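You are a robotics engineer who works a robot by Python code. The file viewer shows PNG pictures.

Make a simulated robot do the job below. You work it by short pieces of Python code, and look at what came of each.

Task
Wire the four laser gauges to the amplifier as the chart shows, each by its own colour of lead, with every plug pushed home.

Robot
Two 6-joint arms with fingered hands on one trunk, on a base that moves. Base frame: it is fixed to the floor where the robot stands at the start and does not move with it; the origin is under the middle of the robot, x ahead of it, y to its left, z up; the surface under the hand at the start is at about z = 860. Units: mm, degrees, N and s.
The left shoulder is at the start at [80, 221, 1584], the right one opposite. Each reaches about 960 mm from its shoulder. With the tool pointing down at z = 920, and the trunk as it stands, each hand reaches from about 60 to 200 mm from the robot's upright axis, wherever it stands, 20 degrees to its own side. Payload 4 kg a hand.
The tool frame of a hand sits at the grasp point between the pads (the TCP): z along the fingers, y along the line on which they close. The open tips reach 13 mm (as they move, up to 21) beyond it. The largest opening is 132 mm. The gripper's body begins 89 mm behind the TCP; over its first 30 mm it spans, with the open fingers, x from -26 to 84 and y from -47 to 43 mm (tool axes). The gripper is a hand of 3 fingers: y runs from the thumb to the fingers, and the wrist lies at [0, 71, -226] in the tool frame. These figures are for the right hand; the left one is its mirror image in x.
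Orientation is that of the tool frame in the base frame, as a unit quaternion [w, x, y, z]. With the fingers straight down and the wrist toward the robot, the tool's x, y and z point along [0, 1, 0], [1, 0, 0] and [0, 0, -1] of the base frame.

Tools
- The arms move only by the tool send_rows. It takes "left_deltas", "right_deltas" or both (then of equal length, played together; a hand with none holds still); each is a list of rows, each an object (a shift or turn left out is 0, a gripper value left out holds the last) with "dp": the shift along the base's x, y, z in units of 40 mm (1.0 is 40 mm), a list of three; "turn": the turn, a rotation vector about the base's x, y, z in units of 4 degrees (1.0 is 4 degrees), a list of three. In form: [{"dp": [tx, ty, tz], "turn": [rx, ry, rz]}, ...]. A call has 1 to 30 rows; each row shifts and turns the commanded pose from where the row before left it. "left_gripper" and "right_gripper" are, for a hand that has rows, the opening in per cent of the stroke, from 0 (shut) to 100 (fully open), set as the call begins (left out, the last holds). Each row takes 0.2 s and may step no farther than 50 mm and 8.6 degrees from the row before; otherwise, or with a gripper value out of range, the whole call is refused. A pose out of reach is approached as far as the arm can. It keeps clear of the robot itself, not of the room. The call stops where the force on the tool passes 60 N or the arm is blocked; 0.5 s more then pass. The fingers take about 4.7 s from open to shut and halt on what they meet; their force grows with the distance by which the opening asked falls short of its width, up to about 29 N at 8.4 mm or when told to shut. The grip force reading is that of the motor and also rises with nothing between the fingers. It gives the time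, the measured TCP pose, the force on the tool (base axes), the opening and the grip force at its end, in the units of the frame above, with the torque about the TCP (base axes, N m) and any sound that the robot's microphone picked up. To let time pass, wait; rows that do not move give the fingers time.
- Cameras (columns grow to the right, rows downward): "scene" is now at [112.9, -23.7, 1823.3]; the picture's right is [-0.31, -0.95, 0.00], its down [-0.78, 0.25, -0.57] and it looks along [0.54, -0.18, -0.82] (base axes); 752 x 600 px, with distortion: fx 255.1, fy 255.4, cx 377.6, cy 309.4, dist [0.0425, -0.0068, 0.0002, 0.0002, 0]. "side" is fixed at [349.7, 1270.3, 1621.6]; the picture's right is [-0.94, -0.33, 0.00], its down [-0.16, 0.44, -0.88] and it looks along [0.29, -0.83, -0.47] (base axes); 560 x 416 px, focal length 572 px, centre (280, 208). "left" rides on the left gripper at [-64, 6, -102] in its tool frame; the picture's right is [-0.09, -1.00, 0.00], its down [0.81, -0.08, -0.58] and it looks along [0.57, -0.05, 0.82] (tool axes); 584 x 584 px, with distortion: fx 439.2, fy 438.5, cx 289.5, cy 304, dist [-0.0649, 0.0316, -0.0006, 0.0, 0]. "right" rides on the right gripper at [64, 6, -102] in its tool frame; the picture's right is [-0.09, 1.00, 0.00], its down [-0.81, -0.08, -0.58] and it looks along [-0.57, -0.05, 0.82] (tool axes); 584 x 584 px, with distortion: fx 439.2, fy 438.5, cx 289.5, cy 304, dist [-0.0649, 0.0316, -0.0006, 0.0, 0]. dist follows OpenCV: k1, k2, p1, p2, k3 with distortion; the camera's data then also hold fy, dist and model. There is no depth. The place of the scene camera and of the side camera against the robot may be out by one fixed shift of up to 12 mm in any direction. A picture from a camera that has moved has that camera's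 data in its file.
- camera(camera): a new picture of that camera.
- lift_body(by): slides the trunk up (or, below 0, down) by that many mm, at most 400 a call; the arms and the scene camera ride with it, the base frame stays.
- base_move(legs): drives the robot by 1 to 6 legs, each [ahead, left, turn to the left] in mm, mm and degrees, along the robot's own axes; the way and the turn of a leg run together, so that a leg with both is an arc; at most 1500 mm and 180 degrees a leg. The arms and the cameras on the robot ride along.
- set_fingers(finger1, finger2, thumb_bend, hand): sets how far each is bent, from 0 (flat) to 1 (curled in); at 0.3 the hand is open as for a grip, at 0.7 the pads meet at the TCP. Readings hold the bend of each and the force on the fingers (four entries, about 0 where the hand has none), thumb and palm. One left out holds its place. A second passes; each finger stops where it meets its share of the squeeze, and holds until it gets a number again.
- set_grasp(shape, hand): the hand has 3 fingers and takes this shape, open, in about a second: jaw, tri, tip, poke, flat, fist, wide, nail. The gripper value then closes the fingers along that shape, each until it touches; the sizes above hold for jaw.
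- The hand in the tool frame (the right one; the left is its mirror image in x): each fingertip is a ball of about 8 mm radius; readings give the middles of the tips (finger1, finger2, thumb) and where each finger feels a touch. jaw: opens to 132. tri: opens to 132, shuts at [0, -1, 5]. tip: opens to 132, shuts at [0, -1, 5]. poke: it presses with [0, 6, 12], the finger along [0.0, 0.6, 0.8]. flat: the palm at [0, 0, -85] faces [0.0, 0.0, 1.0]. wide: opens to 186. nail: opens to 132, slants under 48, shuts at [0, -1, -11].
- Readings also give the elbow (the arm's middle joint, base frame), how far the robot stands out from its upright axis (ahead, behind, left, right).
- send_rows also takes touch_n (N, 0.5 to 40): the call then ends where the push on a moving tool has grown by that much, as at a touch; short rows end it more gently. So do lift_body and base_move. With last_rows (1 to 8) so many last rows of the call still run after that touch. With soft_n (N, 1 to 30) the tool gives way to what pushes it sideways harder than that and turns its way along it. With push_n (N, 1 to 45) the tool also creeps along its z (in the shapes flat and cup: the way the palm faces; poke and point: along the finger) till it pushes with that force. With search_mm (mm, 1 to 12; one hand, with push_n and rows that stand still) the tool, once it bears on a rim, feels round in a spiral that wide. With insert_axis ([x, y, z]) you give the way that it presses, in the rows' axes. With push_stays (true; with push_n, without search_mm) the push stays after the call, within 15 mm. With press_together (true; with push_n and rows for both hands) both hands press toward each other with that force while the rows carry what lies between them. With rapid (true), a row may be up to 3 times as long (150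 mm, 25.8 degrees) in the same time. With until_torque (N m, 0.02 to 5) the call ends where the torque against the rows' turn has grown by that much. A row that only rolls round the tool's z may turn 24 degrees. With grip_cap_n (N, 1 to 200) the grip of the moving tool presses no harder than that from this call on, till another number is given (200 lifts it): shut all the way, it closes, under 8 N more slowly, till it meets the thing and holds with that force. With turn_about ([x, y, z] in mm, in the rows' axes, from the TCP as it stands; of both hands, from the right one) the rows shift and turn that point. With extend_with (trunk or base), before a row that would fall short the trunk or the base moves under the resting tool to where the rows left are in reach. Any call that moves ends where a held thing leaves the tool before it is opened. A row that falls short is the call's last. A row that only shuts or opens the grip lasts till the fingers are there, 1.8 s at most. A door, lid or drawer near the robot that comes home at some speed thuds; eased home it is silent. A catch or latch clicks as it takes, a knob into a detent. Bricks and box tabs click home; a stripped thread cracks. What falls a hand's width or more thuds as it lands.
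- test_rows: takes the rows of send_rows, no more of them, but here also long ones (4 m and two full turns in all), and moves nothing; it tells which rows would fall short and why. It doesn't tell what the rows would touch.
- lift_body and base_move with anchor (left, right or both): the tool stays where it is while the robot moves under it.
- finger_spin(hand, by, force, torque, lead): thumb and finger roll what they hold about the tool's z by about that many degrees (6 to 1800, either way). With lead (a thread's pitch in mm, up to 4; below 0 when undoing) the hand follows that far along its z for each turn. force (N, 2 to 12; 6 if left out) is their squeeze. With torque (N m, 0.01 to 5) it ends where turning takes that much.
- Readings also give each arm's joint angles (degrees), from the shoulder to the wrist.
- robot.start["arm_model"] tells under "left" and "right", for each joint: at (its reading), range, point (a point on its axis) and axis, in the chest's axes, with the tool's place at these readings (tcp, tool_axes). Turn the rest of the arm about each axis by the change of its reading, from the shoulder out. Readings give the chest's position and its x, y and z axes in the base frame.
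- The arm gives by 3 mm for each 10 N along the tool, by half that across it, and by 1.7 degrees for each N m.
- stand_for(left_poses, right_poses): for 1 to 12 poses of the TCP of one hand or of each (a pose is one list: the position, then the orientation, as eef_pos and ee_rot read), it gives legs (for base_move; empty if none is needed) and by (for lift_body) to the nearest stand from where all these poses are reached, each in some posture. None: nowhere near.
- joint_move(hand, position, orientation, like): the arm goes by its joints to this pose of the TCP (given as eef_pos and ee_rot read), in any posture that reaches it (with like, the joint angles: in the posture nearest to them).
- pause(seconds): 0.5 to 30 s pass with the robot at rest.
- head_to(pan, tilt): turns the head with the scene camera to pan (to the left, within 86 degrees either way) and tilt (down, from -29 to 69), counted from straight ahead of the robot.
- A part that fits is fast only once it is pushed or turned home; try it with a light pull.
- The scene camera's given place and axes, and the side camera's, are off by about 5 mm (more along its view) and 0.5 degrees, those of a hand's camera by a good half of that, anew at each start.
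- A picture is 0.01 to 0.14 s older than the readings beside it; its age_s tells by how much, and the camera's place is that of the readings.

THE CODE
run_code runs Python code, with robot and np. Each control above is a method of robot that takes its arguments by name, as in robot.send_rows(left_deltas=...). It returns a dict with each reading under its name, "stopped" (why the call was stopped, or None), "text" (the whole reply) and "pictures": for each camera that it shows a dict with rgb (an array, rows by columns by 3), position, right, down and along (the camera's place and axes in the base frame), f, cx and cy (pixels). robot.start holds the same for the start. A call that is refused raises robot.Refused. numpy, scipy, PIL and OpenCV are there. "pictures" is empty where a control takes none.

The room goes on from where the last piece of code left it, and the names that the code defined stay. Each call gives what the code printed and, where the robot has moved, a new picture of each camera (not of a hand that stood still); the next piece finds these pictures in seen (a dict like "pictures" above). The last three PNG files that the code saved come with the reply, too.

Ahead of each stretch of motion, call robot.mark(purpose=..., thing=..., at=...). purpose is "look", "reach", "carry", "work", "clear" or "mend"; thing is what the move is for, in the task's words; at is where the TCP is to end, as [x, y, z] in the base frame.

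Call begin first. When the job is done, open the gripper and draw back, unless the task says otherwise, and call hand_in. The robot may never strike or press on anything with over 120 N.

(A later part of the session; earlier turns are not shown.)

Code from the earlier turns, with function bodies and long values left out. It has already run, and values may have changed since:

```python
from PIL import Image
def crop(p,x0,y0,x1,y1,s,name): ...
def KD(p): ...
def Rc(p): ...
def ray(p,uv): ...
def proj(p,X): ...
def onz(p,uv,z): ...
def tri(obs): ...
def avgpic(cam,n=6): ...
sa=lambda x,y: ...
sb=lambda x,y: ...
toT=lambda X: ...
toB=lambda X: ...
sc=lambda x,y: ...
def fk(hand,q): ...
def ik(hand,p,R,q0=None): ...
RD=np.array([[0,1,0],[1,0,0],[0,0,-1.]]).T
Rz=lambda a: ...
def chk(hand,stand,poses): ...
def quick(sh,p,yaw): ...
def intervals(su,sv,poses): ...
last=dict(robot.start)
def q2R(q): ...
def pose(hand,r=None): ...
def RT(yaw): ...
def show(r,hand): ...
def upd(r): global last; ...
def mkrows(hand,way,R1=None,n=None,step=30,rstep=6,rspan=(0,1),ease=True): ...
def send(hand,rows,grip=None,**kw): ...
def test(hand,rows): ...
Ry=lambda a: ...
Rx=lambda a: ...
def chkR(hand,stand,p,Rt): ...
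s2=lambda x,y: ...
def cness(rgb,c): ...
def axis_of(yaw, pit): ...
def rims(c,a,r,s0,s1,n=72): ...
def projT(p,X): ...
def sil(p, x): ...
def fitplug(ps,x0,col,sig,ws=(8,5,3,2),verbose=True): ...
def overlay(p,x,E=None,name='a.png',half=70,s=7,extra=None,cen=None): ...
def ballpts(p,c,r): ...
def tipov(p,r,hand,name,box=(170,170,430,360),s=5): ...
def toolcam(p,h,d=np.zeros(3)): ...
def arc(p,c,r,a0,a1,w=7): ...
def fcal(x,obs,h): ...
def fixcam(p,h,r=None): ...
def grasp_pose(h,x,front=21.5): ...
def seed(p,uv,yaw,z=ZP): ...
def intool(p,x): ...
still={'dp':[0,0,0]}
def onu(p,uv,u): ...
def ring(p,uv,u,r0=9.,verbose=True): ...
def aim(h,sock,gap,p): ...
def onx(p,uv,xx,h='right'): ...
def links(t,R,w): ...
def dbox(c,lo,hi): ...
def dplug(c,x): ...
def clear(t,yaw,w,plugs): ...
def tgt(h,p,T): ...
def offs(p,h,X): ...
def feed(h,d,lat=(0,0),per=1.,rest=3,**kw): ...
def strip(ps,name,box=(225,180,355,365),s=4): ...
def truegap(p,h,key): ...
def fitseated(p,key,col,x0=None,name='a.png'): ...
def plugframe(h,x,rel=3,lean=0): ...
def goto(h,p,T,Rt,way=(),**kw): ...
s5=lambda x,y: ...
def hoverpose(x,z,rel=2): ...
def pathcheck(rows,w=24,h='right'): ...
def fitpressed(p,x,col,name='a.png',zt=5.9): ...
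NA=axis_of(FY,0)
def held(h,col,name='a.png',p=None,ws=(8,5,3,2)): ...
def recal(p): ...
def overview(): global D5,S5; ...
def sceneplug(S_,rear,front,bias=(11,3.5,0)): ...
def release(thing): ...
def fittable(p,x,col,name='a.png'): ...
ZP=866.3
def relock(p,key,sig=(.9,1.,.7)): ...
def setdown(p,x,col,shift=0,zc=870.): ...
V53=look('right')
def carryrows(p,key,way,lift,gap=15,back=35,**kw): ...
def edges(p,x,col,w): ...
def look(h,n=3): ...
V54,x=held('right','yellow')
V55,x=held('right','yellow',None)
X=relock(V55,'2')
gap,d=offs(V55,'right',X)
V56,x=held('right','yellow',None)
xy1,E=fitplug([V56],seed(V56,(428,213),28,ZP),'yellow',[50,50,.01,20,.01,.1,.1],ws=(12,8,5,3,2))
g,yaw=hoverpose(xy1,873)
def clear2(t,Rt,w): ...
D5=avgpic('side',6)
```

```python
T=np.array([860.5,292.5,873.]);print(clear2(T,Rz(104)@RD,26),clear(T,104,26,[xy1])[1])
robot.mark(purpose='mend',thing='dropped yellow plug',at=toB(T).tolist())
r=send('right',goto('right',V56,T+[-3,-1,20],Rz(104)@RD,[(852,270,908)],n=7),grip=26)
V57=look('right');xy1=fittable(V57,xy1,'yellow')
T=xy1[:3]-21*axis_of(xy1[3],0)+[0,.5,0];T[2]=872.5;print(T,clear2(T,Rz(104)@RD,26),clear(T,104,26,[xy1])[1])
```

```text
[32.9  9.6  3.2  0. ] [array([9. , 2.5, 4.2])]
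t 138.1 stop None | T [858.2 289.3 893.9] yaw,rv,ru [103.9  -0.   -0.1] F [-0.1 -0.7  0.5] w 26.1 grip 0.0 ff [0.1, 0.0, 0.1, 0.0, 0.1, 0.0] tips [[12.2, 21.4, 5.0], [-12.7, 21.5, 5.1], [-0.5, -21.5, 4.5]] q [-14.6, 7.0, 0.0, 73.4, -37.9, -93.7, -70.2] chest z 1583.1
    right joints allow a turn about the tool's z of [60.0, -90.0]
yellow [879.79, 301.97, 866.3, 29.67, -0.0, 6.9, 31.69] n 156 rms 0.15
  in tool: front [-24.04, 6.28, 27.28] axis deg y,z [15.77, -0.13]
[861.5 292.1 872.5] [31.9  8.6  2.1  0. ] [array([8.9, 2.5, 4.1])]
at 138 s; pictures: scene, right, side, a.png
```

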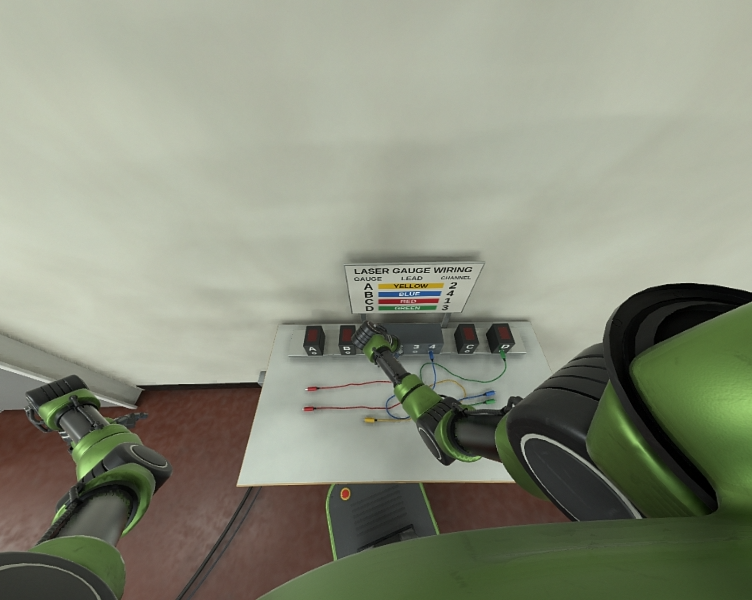

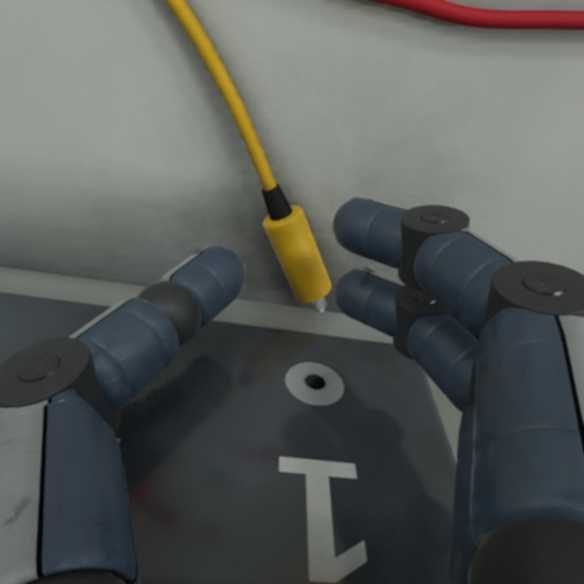

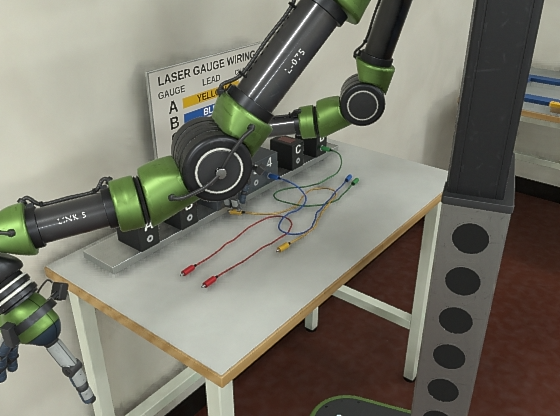

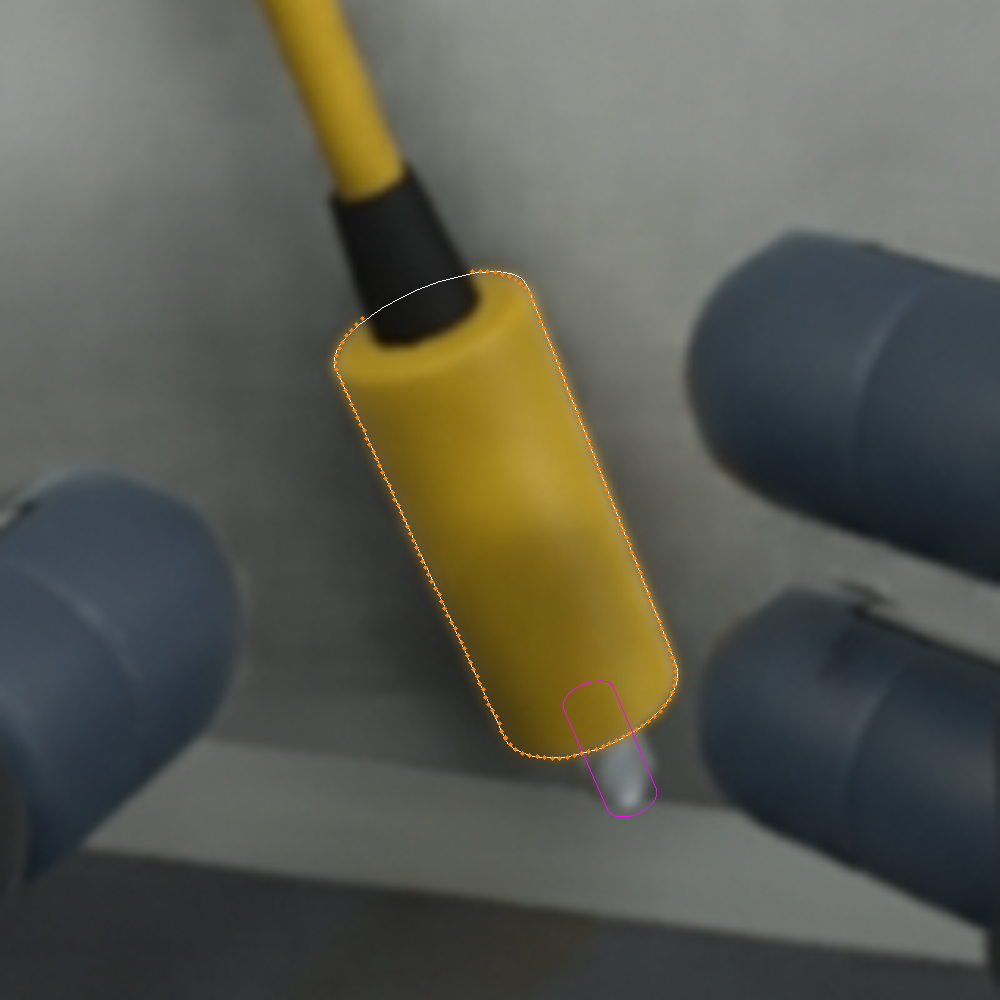

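```python
relock(V57,'1')
r=send('right',goto('right',V57,T,Rz(104)@RD,n=6))
r=send('right',[still]*4,grip=0,grip_cap_n=8)
p0=toT(pose('right')[0])
r=send('right',mkrows('right',[toB(p0+[-6,-3,7]),toB((832,274,879)),toB((828,270,877))],RT(92),n=8,rspan=(.1,1)))
V58=look('right')
r=upd(robot.set_grasp(shape='nail',hand='right'));show(r,'right')
V59=look('right')
f=toT(V58['t']+V58['R']@np.array([-20,4.6,6.9]))
xy1=fittable(V59,np.r_[f[:2],ZP,20,0,6.9,31.7],'yellow')
```

```text
ring [885.98, 301.62, 907.7] r 8.989 n 60 med 0.049
  socket here [885.69, 301.55, 908.0]
t 139.5 stop None | T [863.2 292.  873.4] yaw,rv,ru [103.9  -0.1  -0.1] F [-1.1  1.3  2.7] w 26.3 grip 0.1 ff [1.4, 1.1, 0.0, 0.0, 0.1, 1.1] tips [[12.2, 21.4, 5.0], [-11.5, 20.6, 4.8], [-0.5, -21.5, 4.5]] q [-14.5, 8.9, 0.0, 67.4, -37.8, -90.3, -67.6] chest z 1583.9
    right_touch [[11.7, 19.5, 13.7], [-9.4, 19.9, 16.1], None]
    right joints allow a turn about the tool's z of [250.0, -90.0]
t 141.5 stop None | T [862.2 292.6 874.2] yaw,rv,ru [103.8  -0.1  -0.1] F [-0.4 -0.6  3.8] w 11.3 grip 8.8 ff [5.1, 3.9, 0.1, 0.0, 6.8, 1.4] tips [[11.7, 9.7, 5.0], [-12.5, 12.8, 5.0], [0.1, -14.7, 2.4]] q [-14.6, 8.9, 0.0, 67.4, -37.8, -90.3, -67.5] chest z 1583.8
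    left_mean force [-0.17, 0.07, 0.03]
    right_mean force [-0.98, 0.6, 3.72]
    right_touch [[11.7, 6.4, 8.5], [-11.9, 7.3, 6.9], [1.7, -8.1, 4.7]]
    right joints allow a turn about the tool's z of [250.0, -90.0]
t 143.4 stop None | T [827.6 270.5 876.4] yaw,rv,ru [92.4  0.  -0. ] F [-1.   0.2 -0.6] w 11.2 grip 8.1 ff [3.5, 3.5, 0.0, 0.1, 6.8, 0.0] tips [[11.7, 9.7, 5.0], [-11.8, 11.9, 4.7], [0.1, -14.7, 2.4]] q [-13.6, 4.1, 0.0, 73.7, -34.8, -97.7, -60.2] chest z 1583.1
    right_touch [[11.0, 4.0, 5.9], [-12.0, 6.3, 6.2], [1.1, -7.8, 4.4]]
    right joints allow a turn about the tool's z of [240.0, -100.0]
t 144.3 stop None | T [828.  270.6 876.3] yaw,rv,ru [92.4  0.  -0. ] F [-0.3 -0.5 -0.4] w 130.1 grip 0.0 ff [0.0, 0.0, 0.0, 0.0, 0.0, 0.0] tips [[12.3, 71.5, 5.7], [-12.2, 64.7, 7.6], [-0.4, -72.2, 5.4]] q [-13.6, 4.2, 0.0, 73.6, -34.7, -97.7, -60.3] chest z 1583.0
yellow [847.37, 275.94, 866.3, 20.0, 0.0, 6.9, 31.7] n 0 rms nan
  in tool: front [-19.65, 4.47, 9.28] axis deg y,z [17.62, -0.09]
at 144 s; pictures: scene, right, side, a.png
```

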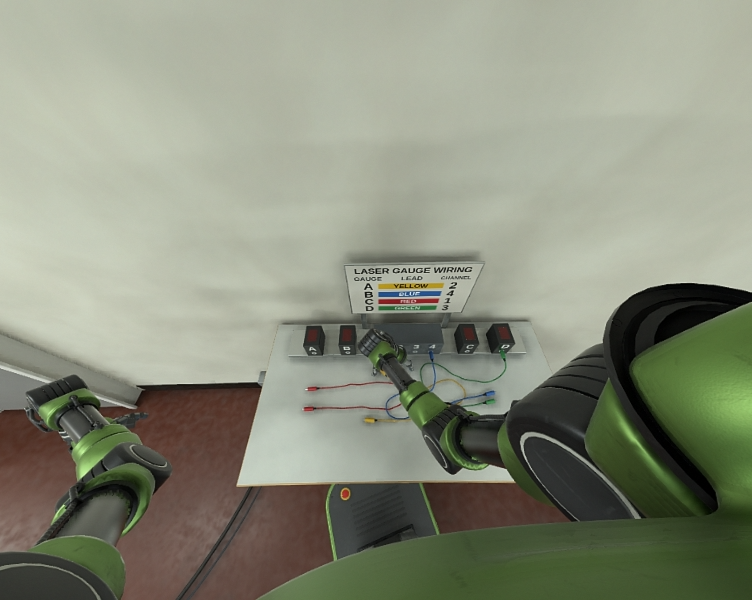

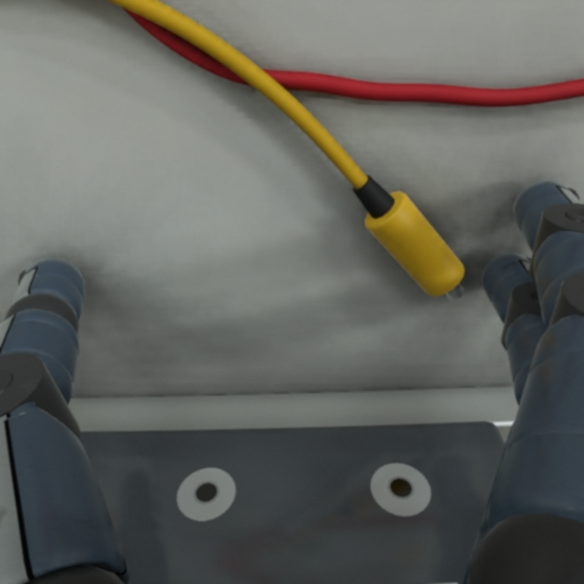

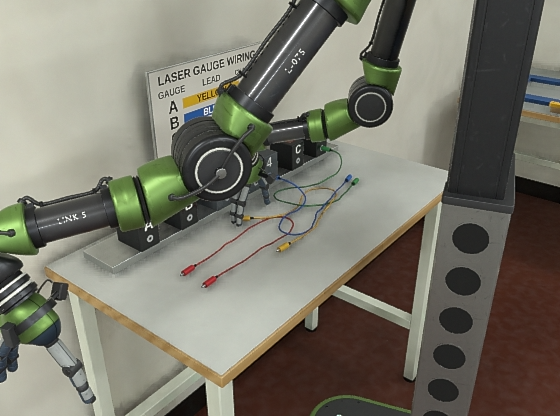

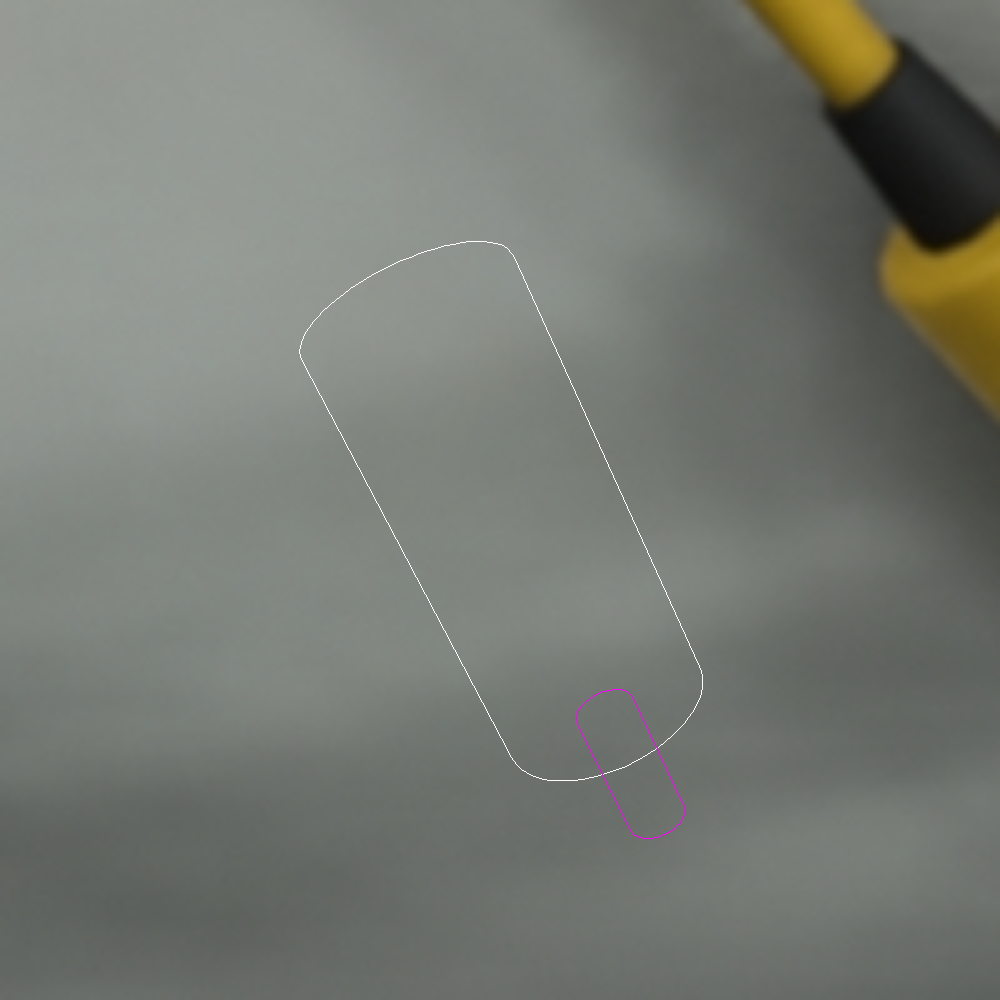

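```python
relock(V59,'2');relock(V59,'1')
xy1=fittable(V59,seed(V59,(415,243),40,ZP),'yellow','b.png')
g,yaw=hoverpose(xy1,884);print(g,yaw)
p0=toT(V59['t'])
rows=goto('right',V59,g,Rz(yaw)@RD,[p0+[-3,10,14]],n=14,rspan=(.2,1));pathcheck(rows,60)
robot.mark(purpose='mend',thing='dropped yellow plug',at=toB((g[0],g[1],861)).tolist())
r=send('right',rows,grip=26)
V60=look('right');xy1=fittable(V60,xy1,'yellow')
Image.fromarray(V60['rgb'][130:430,80:520]).resize((1320,900),Image.BICUBIC).save('b.png')
```

```text
ring [885.02, 241.74, 908.32] r 9.016 n 60 med 0.049
  socket here [884.99, 241.75, 908.34]
ring [885.98, 301.24, 908.18] r 8.997 n 60 med 0.047
  socket here [885.88, 301.22, 908.24]
yellow [837.29, 318.86, 866.3, 40.42, -0.0, 7.0, 31.71] n 180 rms 0.16
  in tool: front [-11.35, 47.76, 9.27] axis deg y,z [38.05, -0.09]
[821.5 305.4 884. ] 132.42170668096742
clear boxes [21 22 23 25 27 29 28 23 18 14 11  8  7  6] 
 plugs [ 71  72  74  77  79  83  88  94 100 106 112 116 119 120]
t 149.8 stop None | T [821.4 304.8 884.2] yaw,rv,ru [132.5   0.2   0.4] F [0.1 0.  0.2] w 27.0 grip 0.1 ff [0.1, 0.0, 0.0, 0.1, 0.0, 0.0] tips [[12.5, 20.8, -10.1], [-12.0, 20.8, -11.1], [0.5, -22.3, -12.2]] q [-19.7, -1.7, 0.0, 81.7, -40.2, -78.5, -87.9] chest z 1583.1
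    right joints allow a turn about the tool's z of [90.0, -70.0]
yellow [837.29, 318.86, 866.3, 40.42, -0.0, 7.0, 31.71] n 0 rms nan
  in tool: front [-21.3, -0.81, 16.94] axis deg y,z [-2.05, 0.07]
at 150 s; pictures: scene, right, side, a.png, b.png
```

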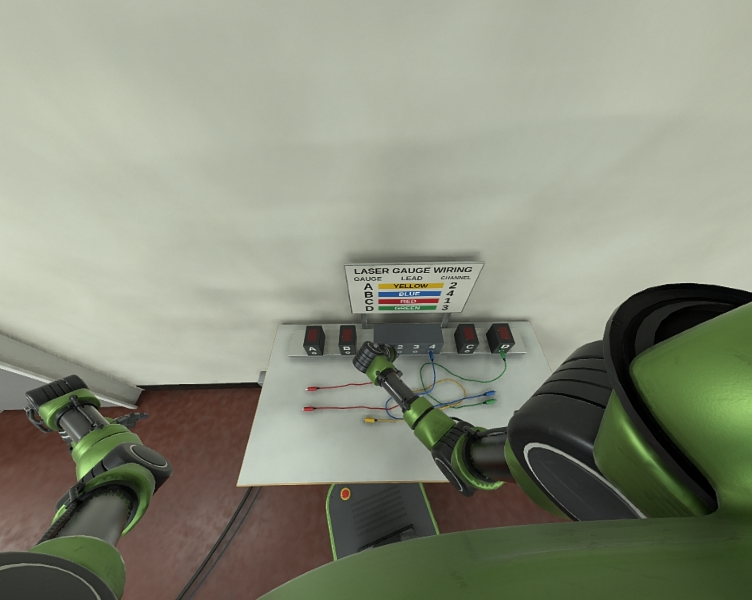

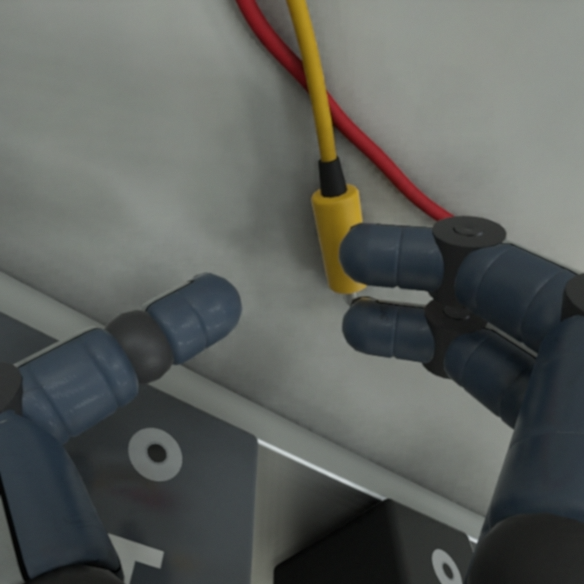

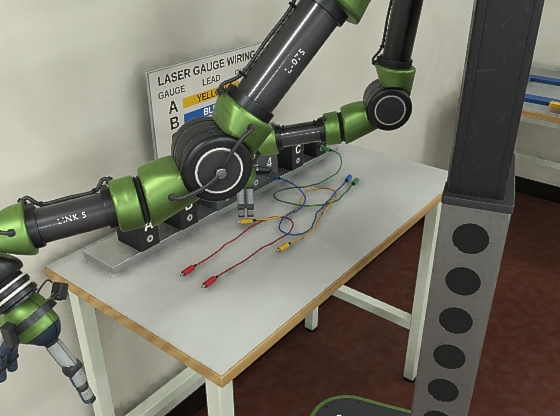

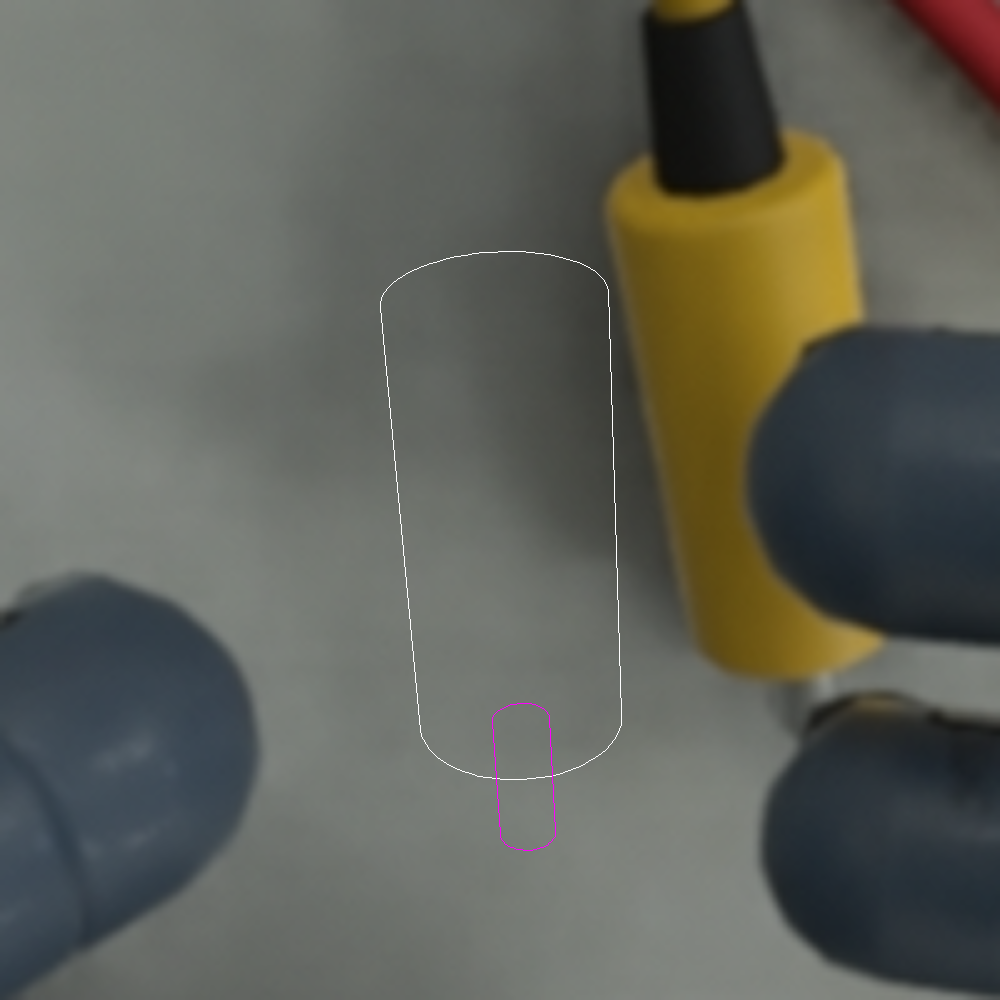

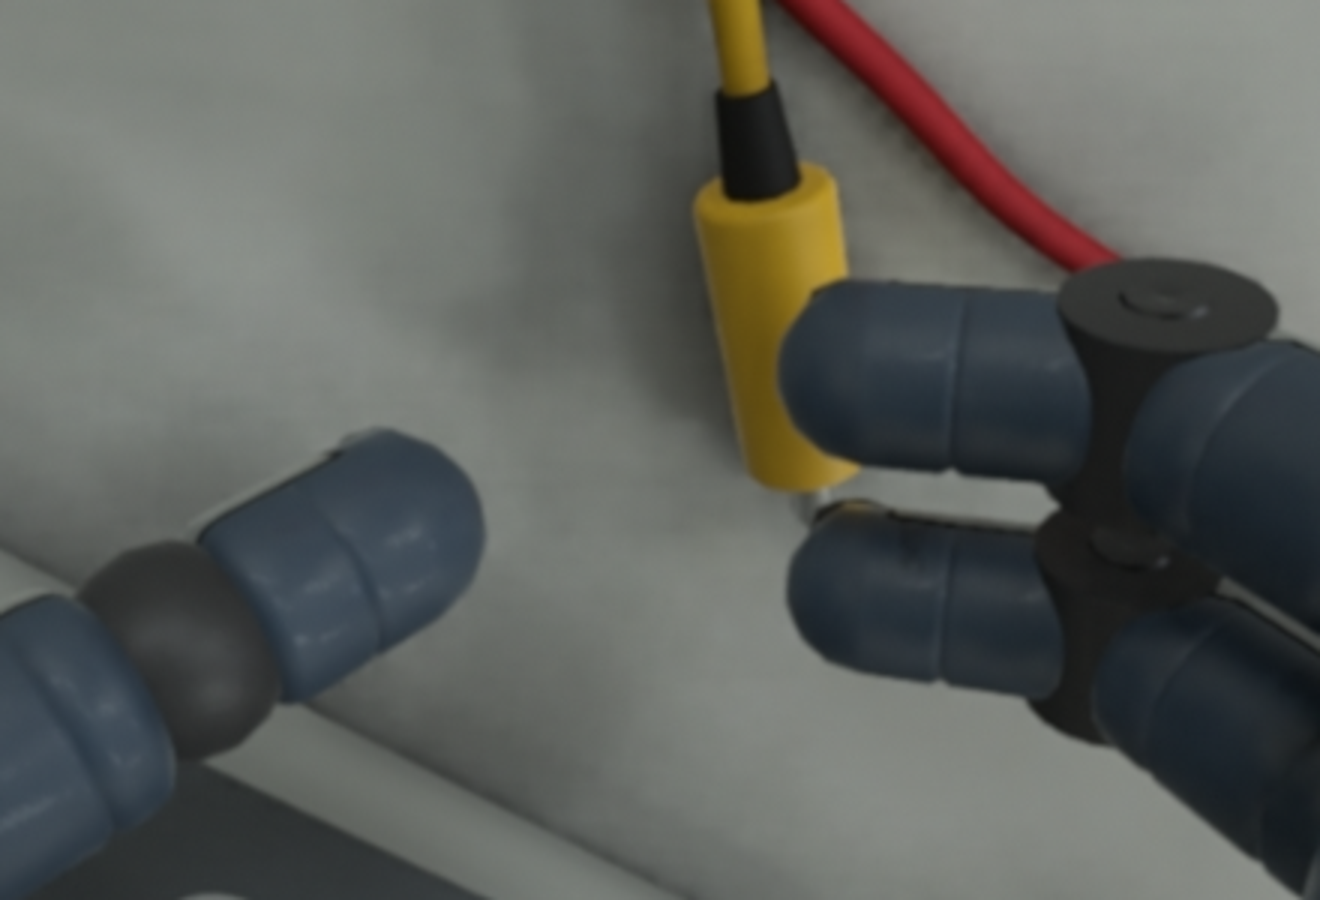

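```python
V60=look('right');xy1=fittable(V60,seed(V60,(341,240),42,ZP),'yellow')
g,yaw=hoverpose(xy1,861);Rt=Rz(yaw)@RD
for uv in [(340,120),(380,158),(410,190),(445,214)]: X=toT(onz(V60,uv,862));print(X,(X-g)@Rt)
print('f1 dist',onx(V60,(468,231),21.5),'f2 dist',onx(V60,(458,312),-2.5),'th dist',onx(V60,(140,346),0),'th mid',onx(V60,(-28,398),12))
```

```text
yellow [819.47, 328.64, 866.3, 49.56, -0.0, 6.99, 31.66] n 122 rms 0.21
  in tool: front [-14.77, 18.43, 17.08] axis deg y,z [7.09, 0.14]
[782.4 293.3 862. ] [30.   6.3 -1. ]
[783.4 309.7 862. ] [16.6 15.8 -1. ]
[784.9 323.9 862. ] [ 4.5 23.4 -1. ]
[783.7 338.7 862. ] [-6.3 33.6 -1. ]
f1 dist [ 21.5  40.1 -23.2] f2 dist [ -2.5  41.9 -20.3] th dist [  0.  -36.8 -27.6] th mid [ 12.  -57.9 -54. ]
at 150 s; pictures: a.png
```

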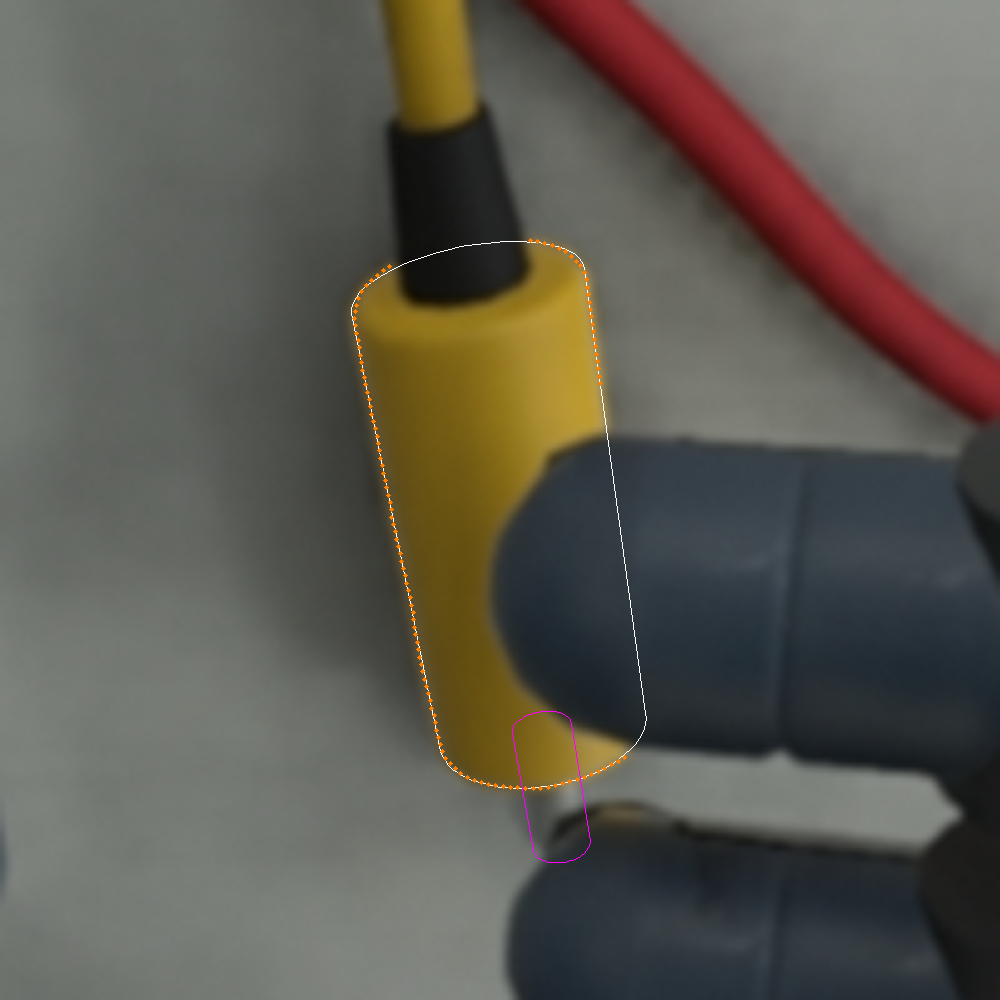

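```python
V60=look('right');xy1=fittable(V60,xy1,'yellow')
g,yaw=hoverpose(xy1,865.5)
x2=np.array([836.,319.5,ZP,41,0,6.95,31.7]);g2,yaw2=hoverpose(x2,864.5);g2=g2-5*(Rz(yaw2)@[1,0,0])
r=send('right',goto('right',V60,g,Rz(yaw-3)@RD,[g+[0,0,14]],n=7,rspan=(0,.6)),touch_n=6)
V61=look('right');xy1=fittable(V61,xy1,'yellow','b.png')
if r['stopped'] is None:
    r=send('right',goto('right',V61,g2,Rz(yaw2)@RD,n=8),touch_n=5)
    V62=look('right');xy1=fittable(V62,x2,'yellow')
```

```text
yellow [819.46, 328.67, 866.3, 49.62, -0.0, 7.0, 31.65] n 123 rms 0.2
  in tool: front [-14.78, 18.46, 17.08] axis deg y,z [7.15, 0.14]
t 151.7 stop None | T [806.2 312.4 866.5] yaw,rv,ru [138.3   0.2   0. ] F [ 0.2  0.7 -0.8] w 27.0 grip 0.1 ff [0.0, 0.1, 0.0, 0.1, 0.0, 0.0] tips [[12.5, 20.8, -10.1], [-12.0, 20.8, -11.1], [0.5, -22.3, -12.2]] q [-22.2, -3.1, 0.0, 80.1, -41.1, -74.1, -88.3] chest z 1583.1
    right joints allow a turn about the tool's z of [280.0, -60.0]
yellow [819.82, 329.81, 866.3, 49.51, -0.0, 6.97, 31.85] n 178 rms 0.19
  in tool: front [-22.53, 0.66, -0.14] axis deg y,z [1.23, -0.08]
t 153.7 stop None | T [826.4 302.5 864.4] yaw,rv,ru [133.4   0.   -0. ] F [0.2 0.1 0.1] w 27.0 grip 0.2 ff [0.2, 0.0, 0.1, 0.0, 0.0, 0.1] tips [[12.5, 20.8, -10.1], [-12.0, 20.8, -11.1], [0.5, -22.3, -12.2]] q [-19.3, -0.5, 0.0, 76.9, -41.4, -75.0, -86.3] chest z 1583.1
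    right joints allow a turn about the tool's z of [280.0, -60.0]
yellow [831.36, 320.88, 866.3, 43.35, -0.0, 6.88, 31.69] n 129 rms 0.22
  in tool: front [-16.73, 9.07, -2.64] axis deg y,z [-0.07, -0.02]
at 154 s; pictures: scene, right, side, b.png, a.png
```

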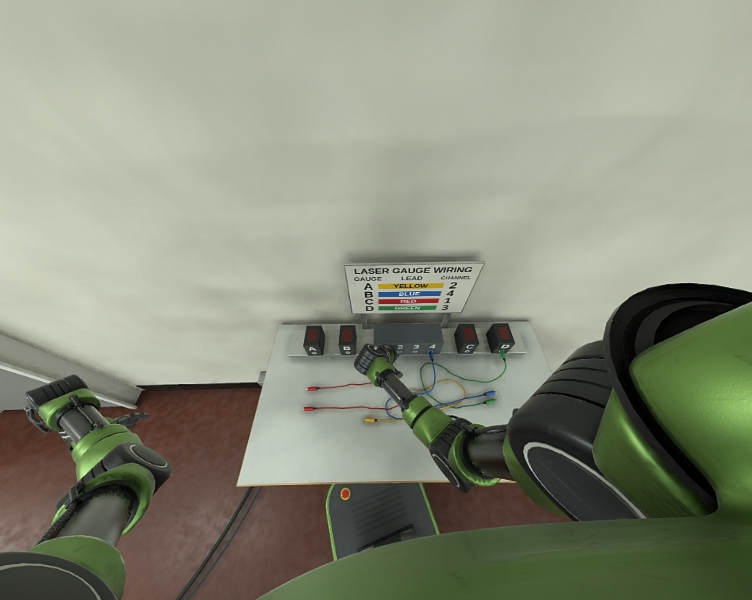

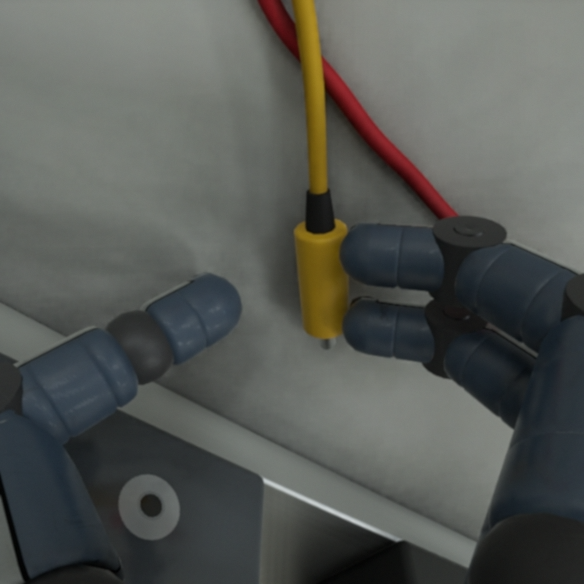

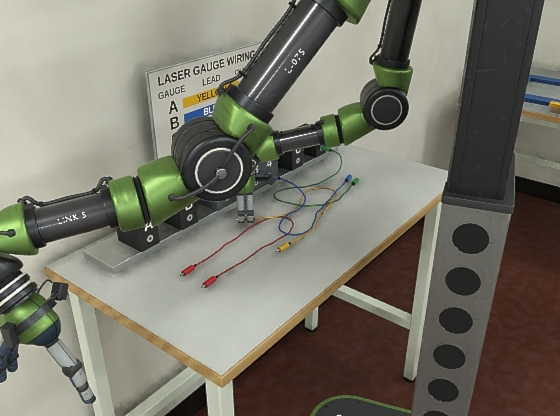

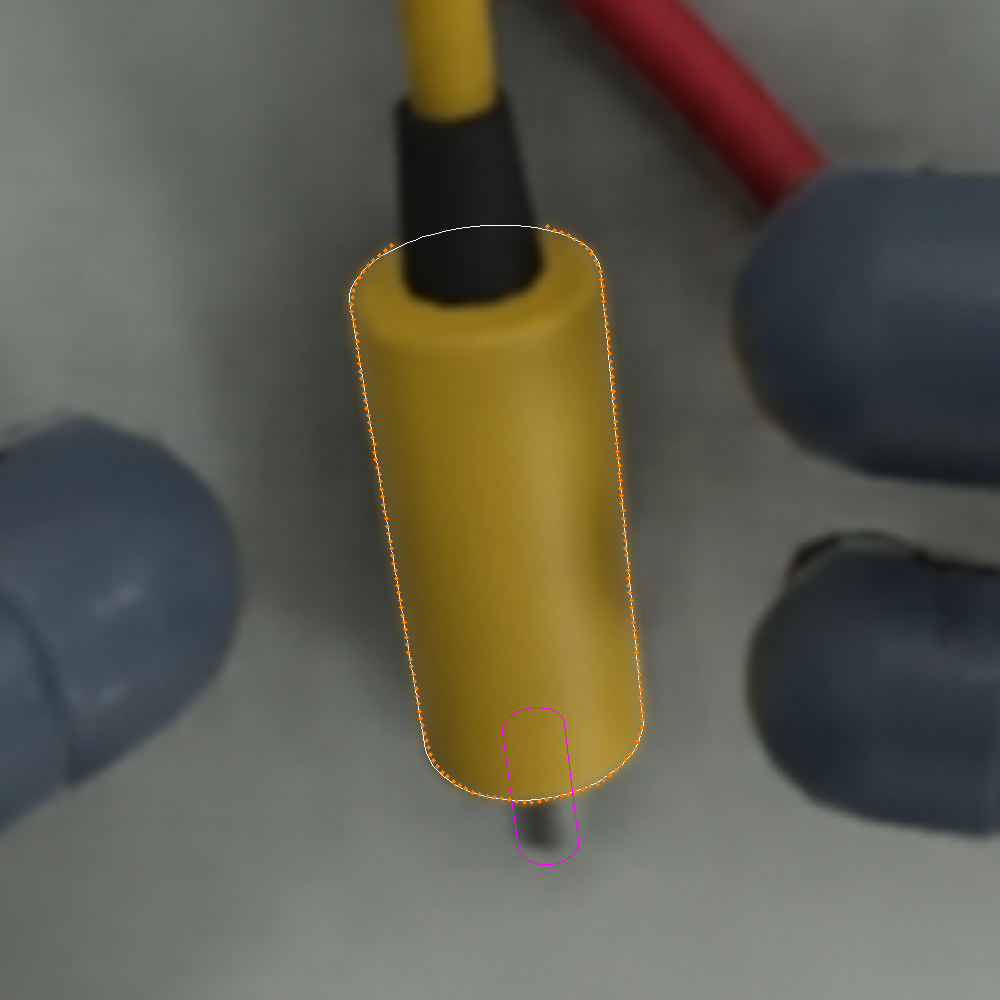

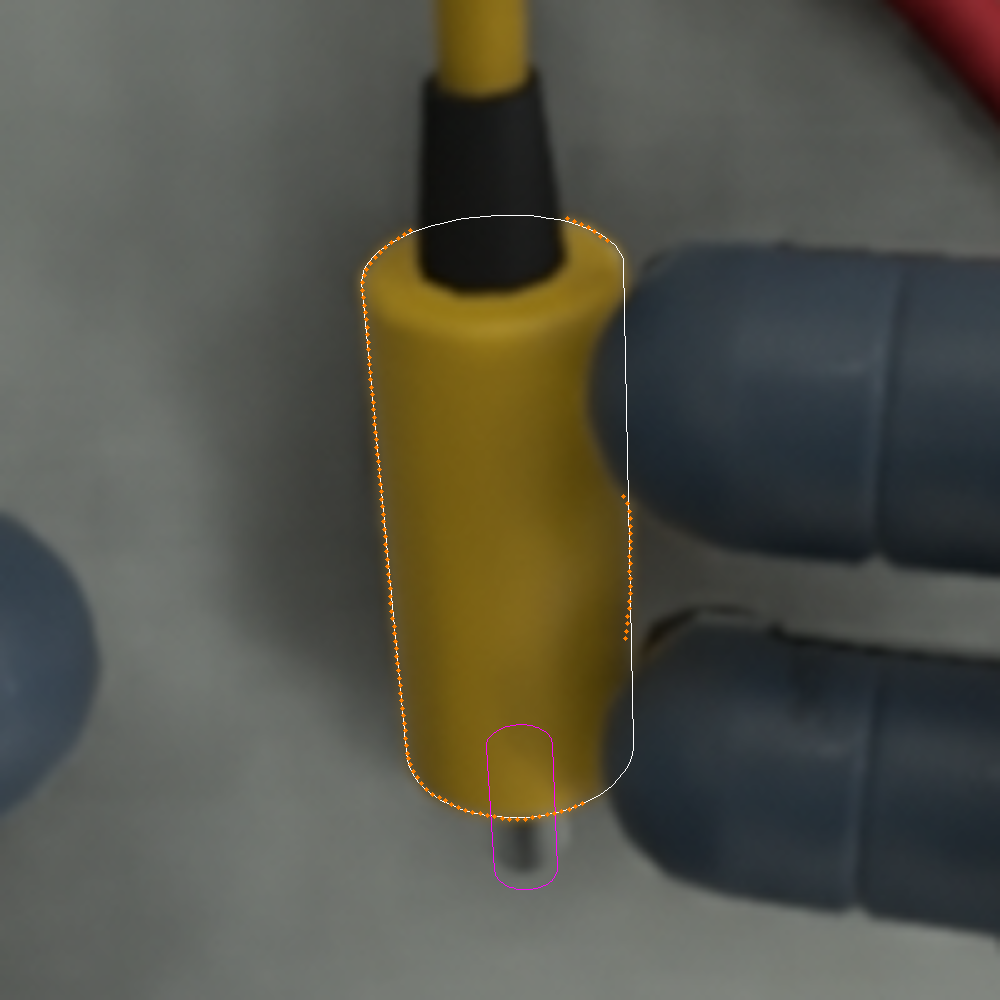

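```python
T=toT(V62['t']+V62['R']@np.array([4.2,1.5,0]));T[2]=859
r=send('right',mkrows('right',[tgt('right',V62,T+[0,0,4]),tgt('right',V62,T)],n=6)+[still]*2)
V63=look('right');xy1=fittable(V63,xy1,'yellow')
```

```text
t 155.3 stop None | T [821.5 299.2 859.5] yaw,rv,ru [133.4  -0.1  -0.1] F [ 0.7  0.1 -0.4] w 27.0 grip 0.0 ff [0.1, 0.0, 0.1, 0.0, 0.0, 0.1] tips [[12.5, 20.8, -10.1], [-12.0, 20.8, -11.1], [0.5, -22.3, -12.2]] q [-19.6, -0.9, 0.0, 76.4, -41.6, -74.6, -85.6] chest z 1583.1
    left_mean force [-0.33, 0.23, 0.13]
    right_mean force [-0.08, 0.0, 0.18]
    right joints allow a turn about the tool's z of [280.0, -60.0]
yellow [832.2, 319.68, 866.3, 43.01, -0.0, 6.92, 31.85] n 122 rms 0.2
  in tool: front [-21.75, 6.58, -7.56] axis deg y,z [-0.41, -0.08]
at 155 s; pictures: scene, right, side, a.png
```

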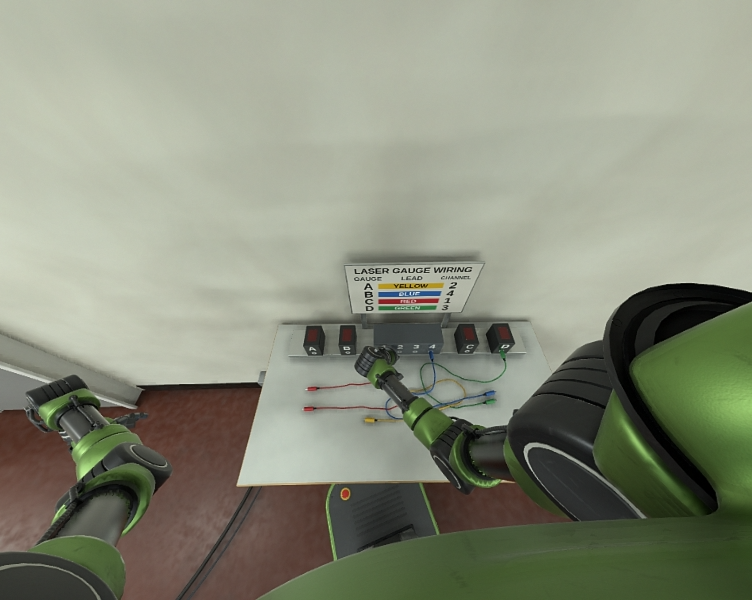

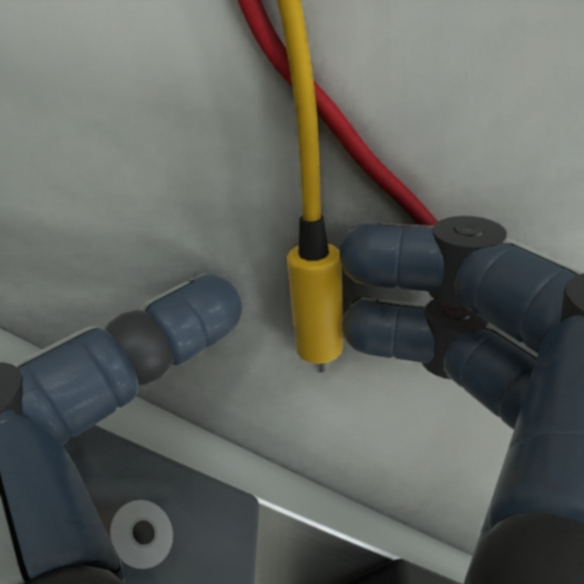

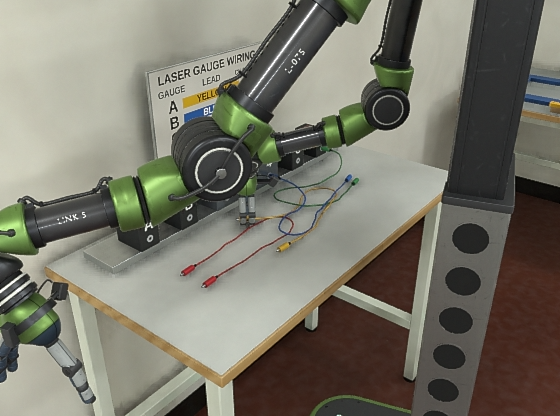

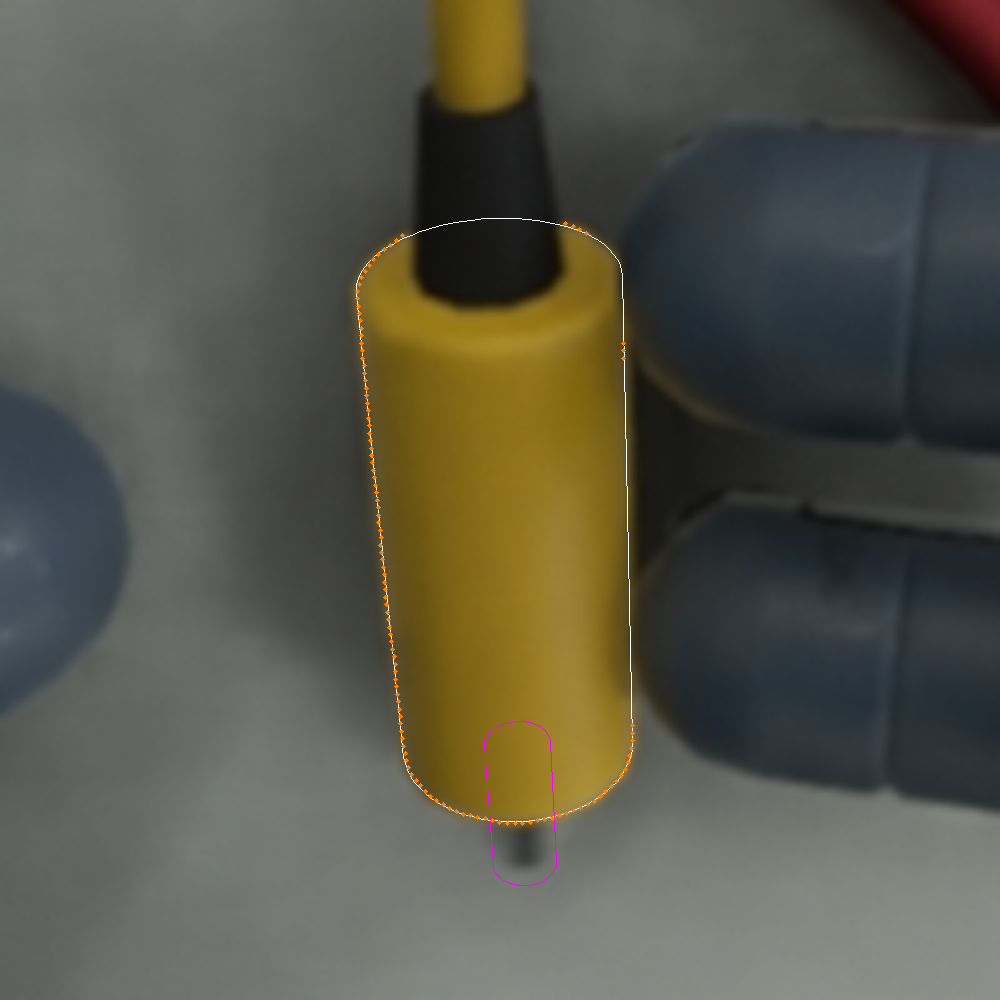

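```python
show(last,'right')
V64=look('right')
xy1=fittable(V64,xy1,'yellow','a.png')
Image.fromarray(V64['rgb']).resize((1168,1168)).save('b.png')
print({k:v for k,v in last.items() if k not in ('pictures','text','arm_model')})
```

```text
t 155.3 stop None | T [821.5 299.2 859.5] yaw,rv,ru [133.4  -0.1  -0.1] F [ 0.7  0.1 -0.4] w 27.0 grip 0.0 ff [0.1, 0.0, 0.1, 0.0, 0.0, 0.1] tips [[12.5, 20.8, -10.1], [-12.0, 20.8, -11.1], [0.5, -22.3, -12.2]] q [-19.6, -0.9, 0.0, 76.4, -41.6, -74.6, -85.6] chest z 1583.1
    left_mean force [-0.33, 0.23, 0.13]
    right_mean force [-0.08, 0.0, 0.18]
    right joints allow a turn about the tool's z of [280.0, -60.0]
yellow [832.21, 319.69, 866.3, 43.04, -0.0, 6.91, 31.88] n 122 rms 0.21
  in tool: front [-21.76, 6.58, -7.56] axis deg y,z [-0.39, -0.08]
{'stopped': None, 'clock': 155.3, 'left_eef_pos': [883.1, 790.2, 986.6], 'left_ee_rot': [0.0, 0.713, 0.701, 0.0], 'left_force': [0.9, 0.3, -0.1], 'left_mean force': [-0.33, 0.23, 0.13], 'left_moment': [0.01, 0.0, 0.02], 'left_width': 131.8, 'left_grip_force': 0.1, 'left_shape': 'jaw', 'left_bend': [0.3, 0.3, 0.3], 'left_finger forces': [0.0, 0.0, 0.1, 0.1, 0.0, 0.1], 'left_fingertips': [[-11.6, 74.2, 4.0], [12.2, 74.5, 5.2], [0.3, -74.9, 5.1]], 'left_joint angles': [40.8, 32.4, 0.0, 51.6, -27.3, -113.8, -45.3], 'left_elbow': [692.2, 572.5, 1285.0], 'right_eef_pos': [873.8, 30.7, 859.5], 'right_ee_rot': [0.0, -0.22, 0.976, -0.001], 'right_force': [0.7, -0.1, -0.4], 'right_mean force': [-0.08, 0.0, 0.18], 'right_moment': [-0.01, -0.04, 0.01], 'right_width': 27.0, 'right_grip_force': 0.0, 'right_shape': 'nail', 'right_bend': [0.67, 0.67, 0.48], 'right_finger forces': [0.1, 0.0, 0.1, 0.0, 0.0, 0.1], 'right_fingertips': [[12.5, 20.8, -10.1], [-12.0, 20.8, -11.1], [0.5, -22.3, -12.2]], 'right_joint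 angles': [-19.6, -0.9, 0.0, 76.4, -41.6, -74.6, -85.6], 'right_elbow': [538.2, -7.9, 1208.7], "right joints allow a turn about the tool's z of": [280.0, -60.0], 'trunk travel left (down, up)': [-836.0, 4.0], 'robot x, y, heading': [424.6, 203.3, -1.0], 'stands out': [580.0, 290.0, 650.0, 310.0], 'chest position': [433.0, 206.1, 1583.1], 'chest axes': [[0.9999, -0.0169, -0.0021], [0.0169, 0.9999, -0.0012], [0.0021, 0.0011, 1.0]], 'head pan, tilt': [-18.0, 54.9]}
at 155 s; pictures: a.png, b.png
```

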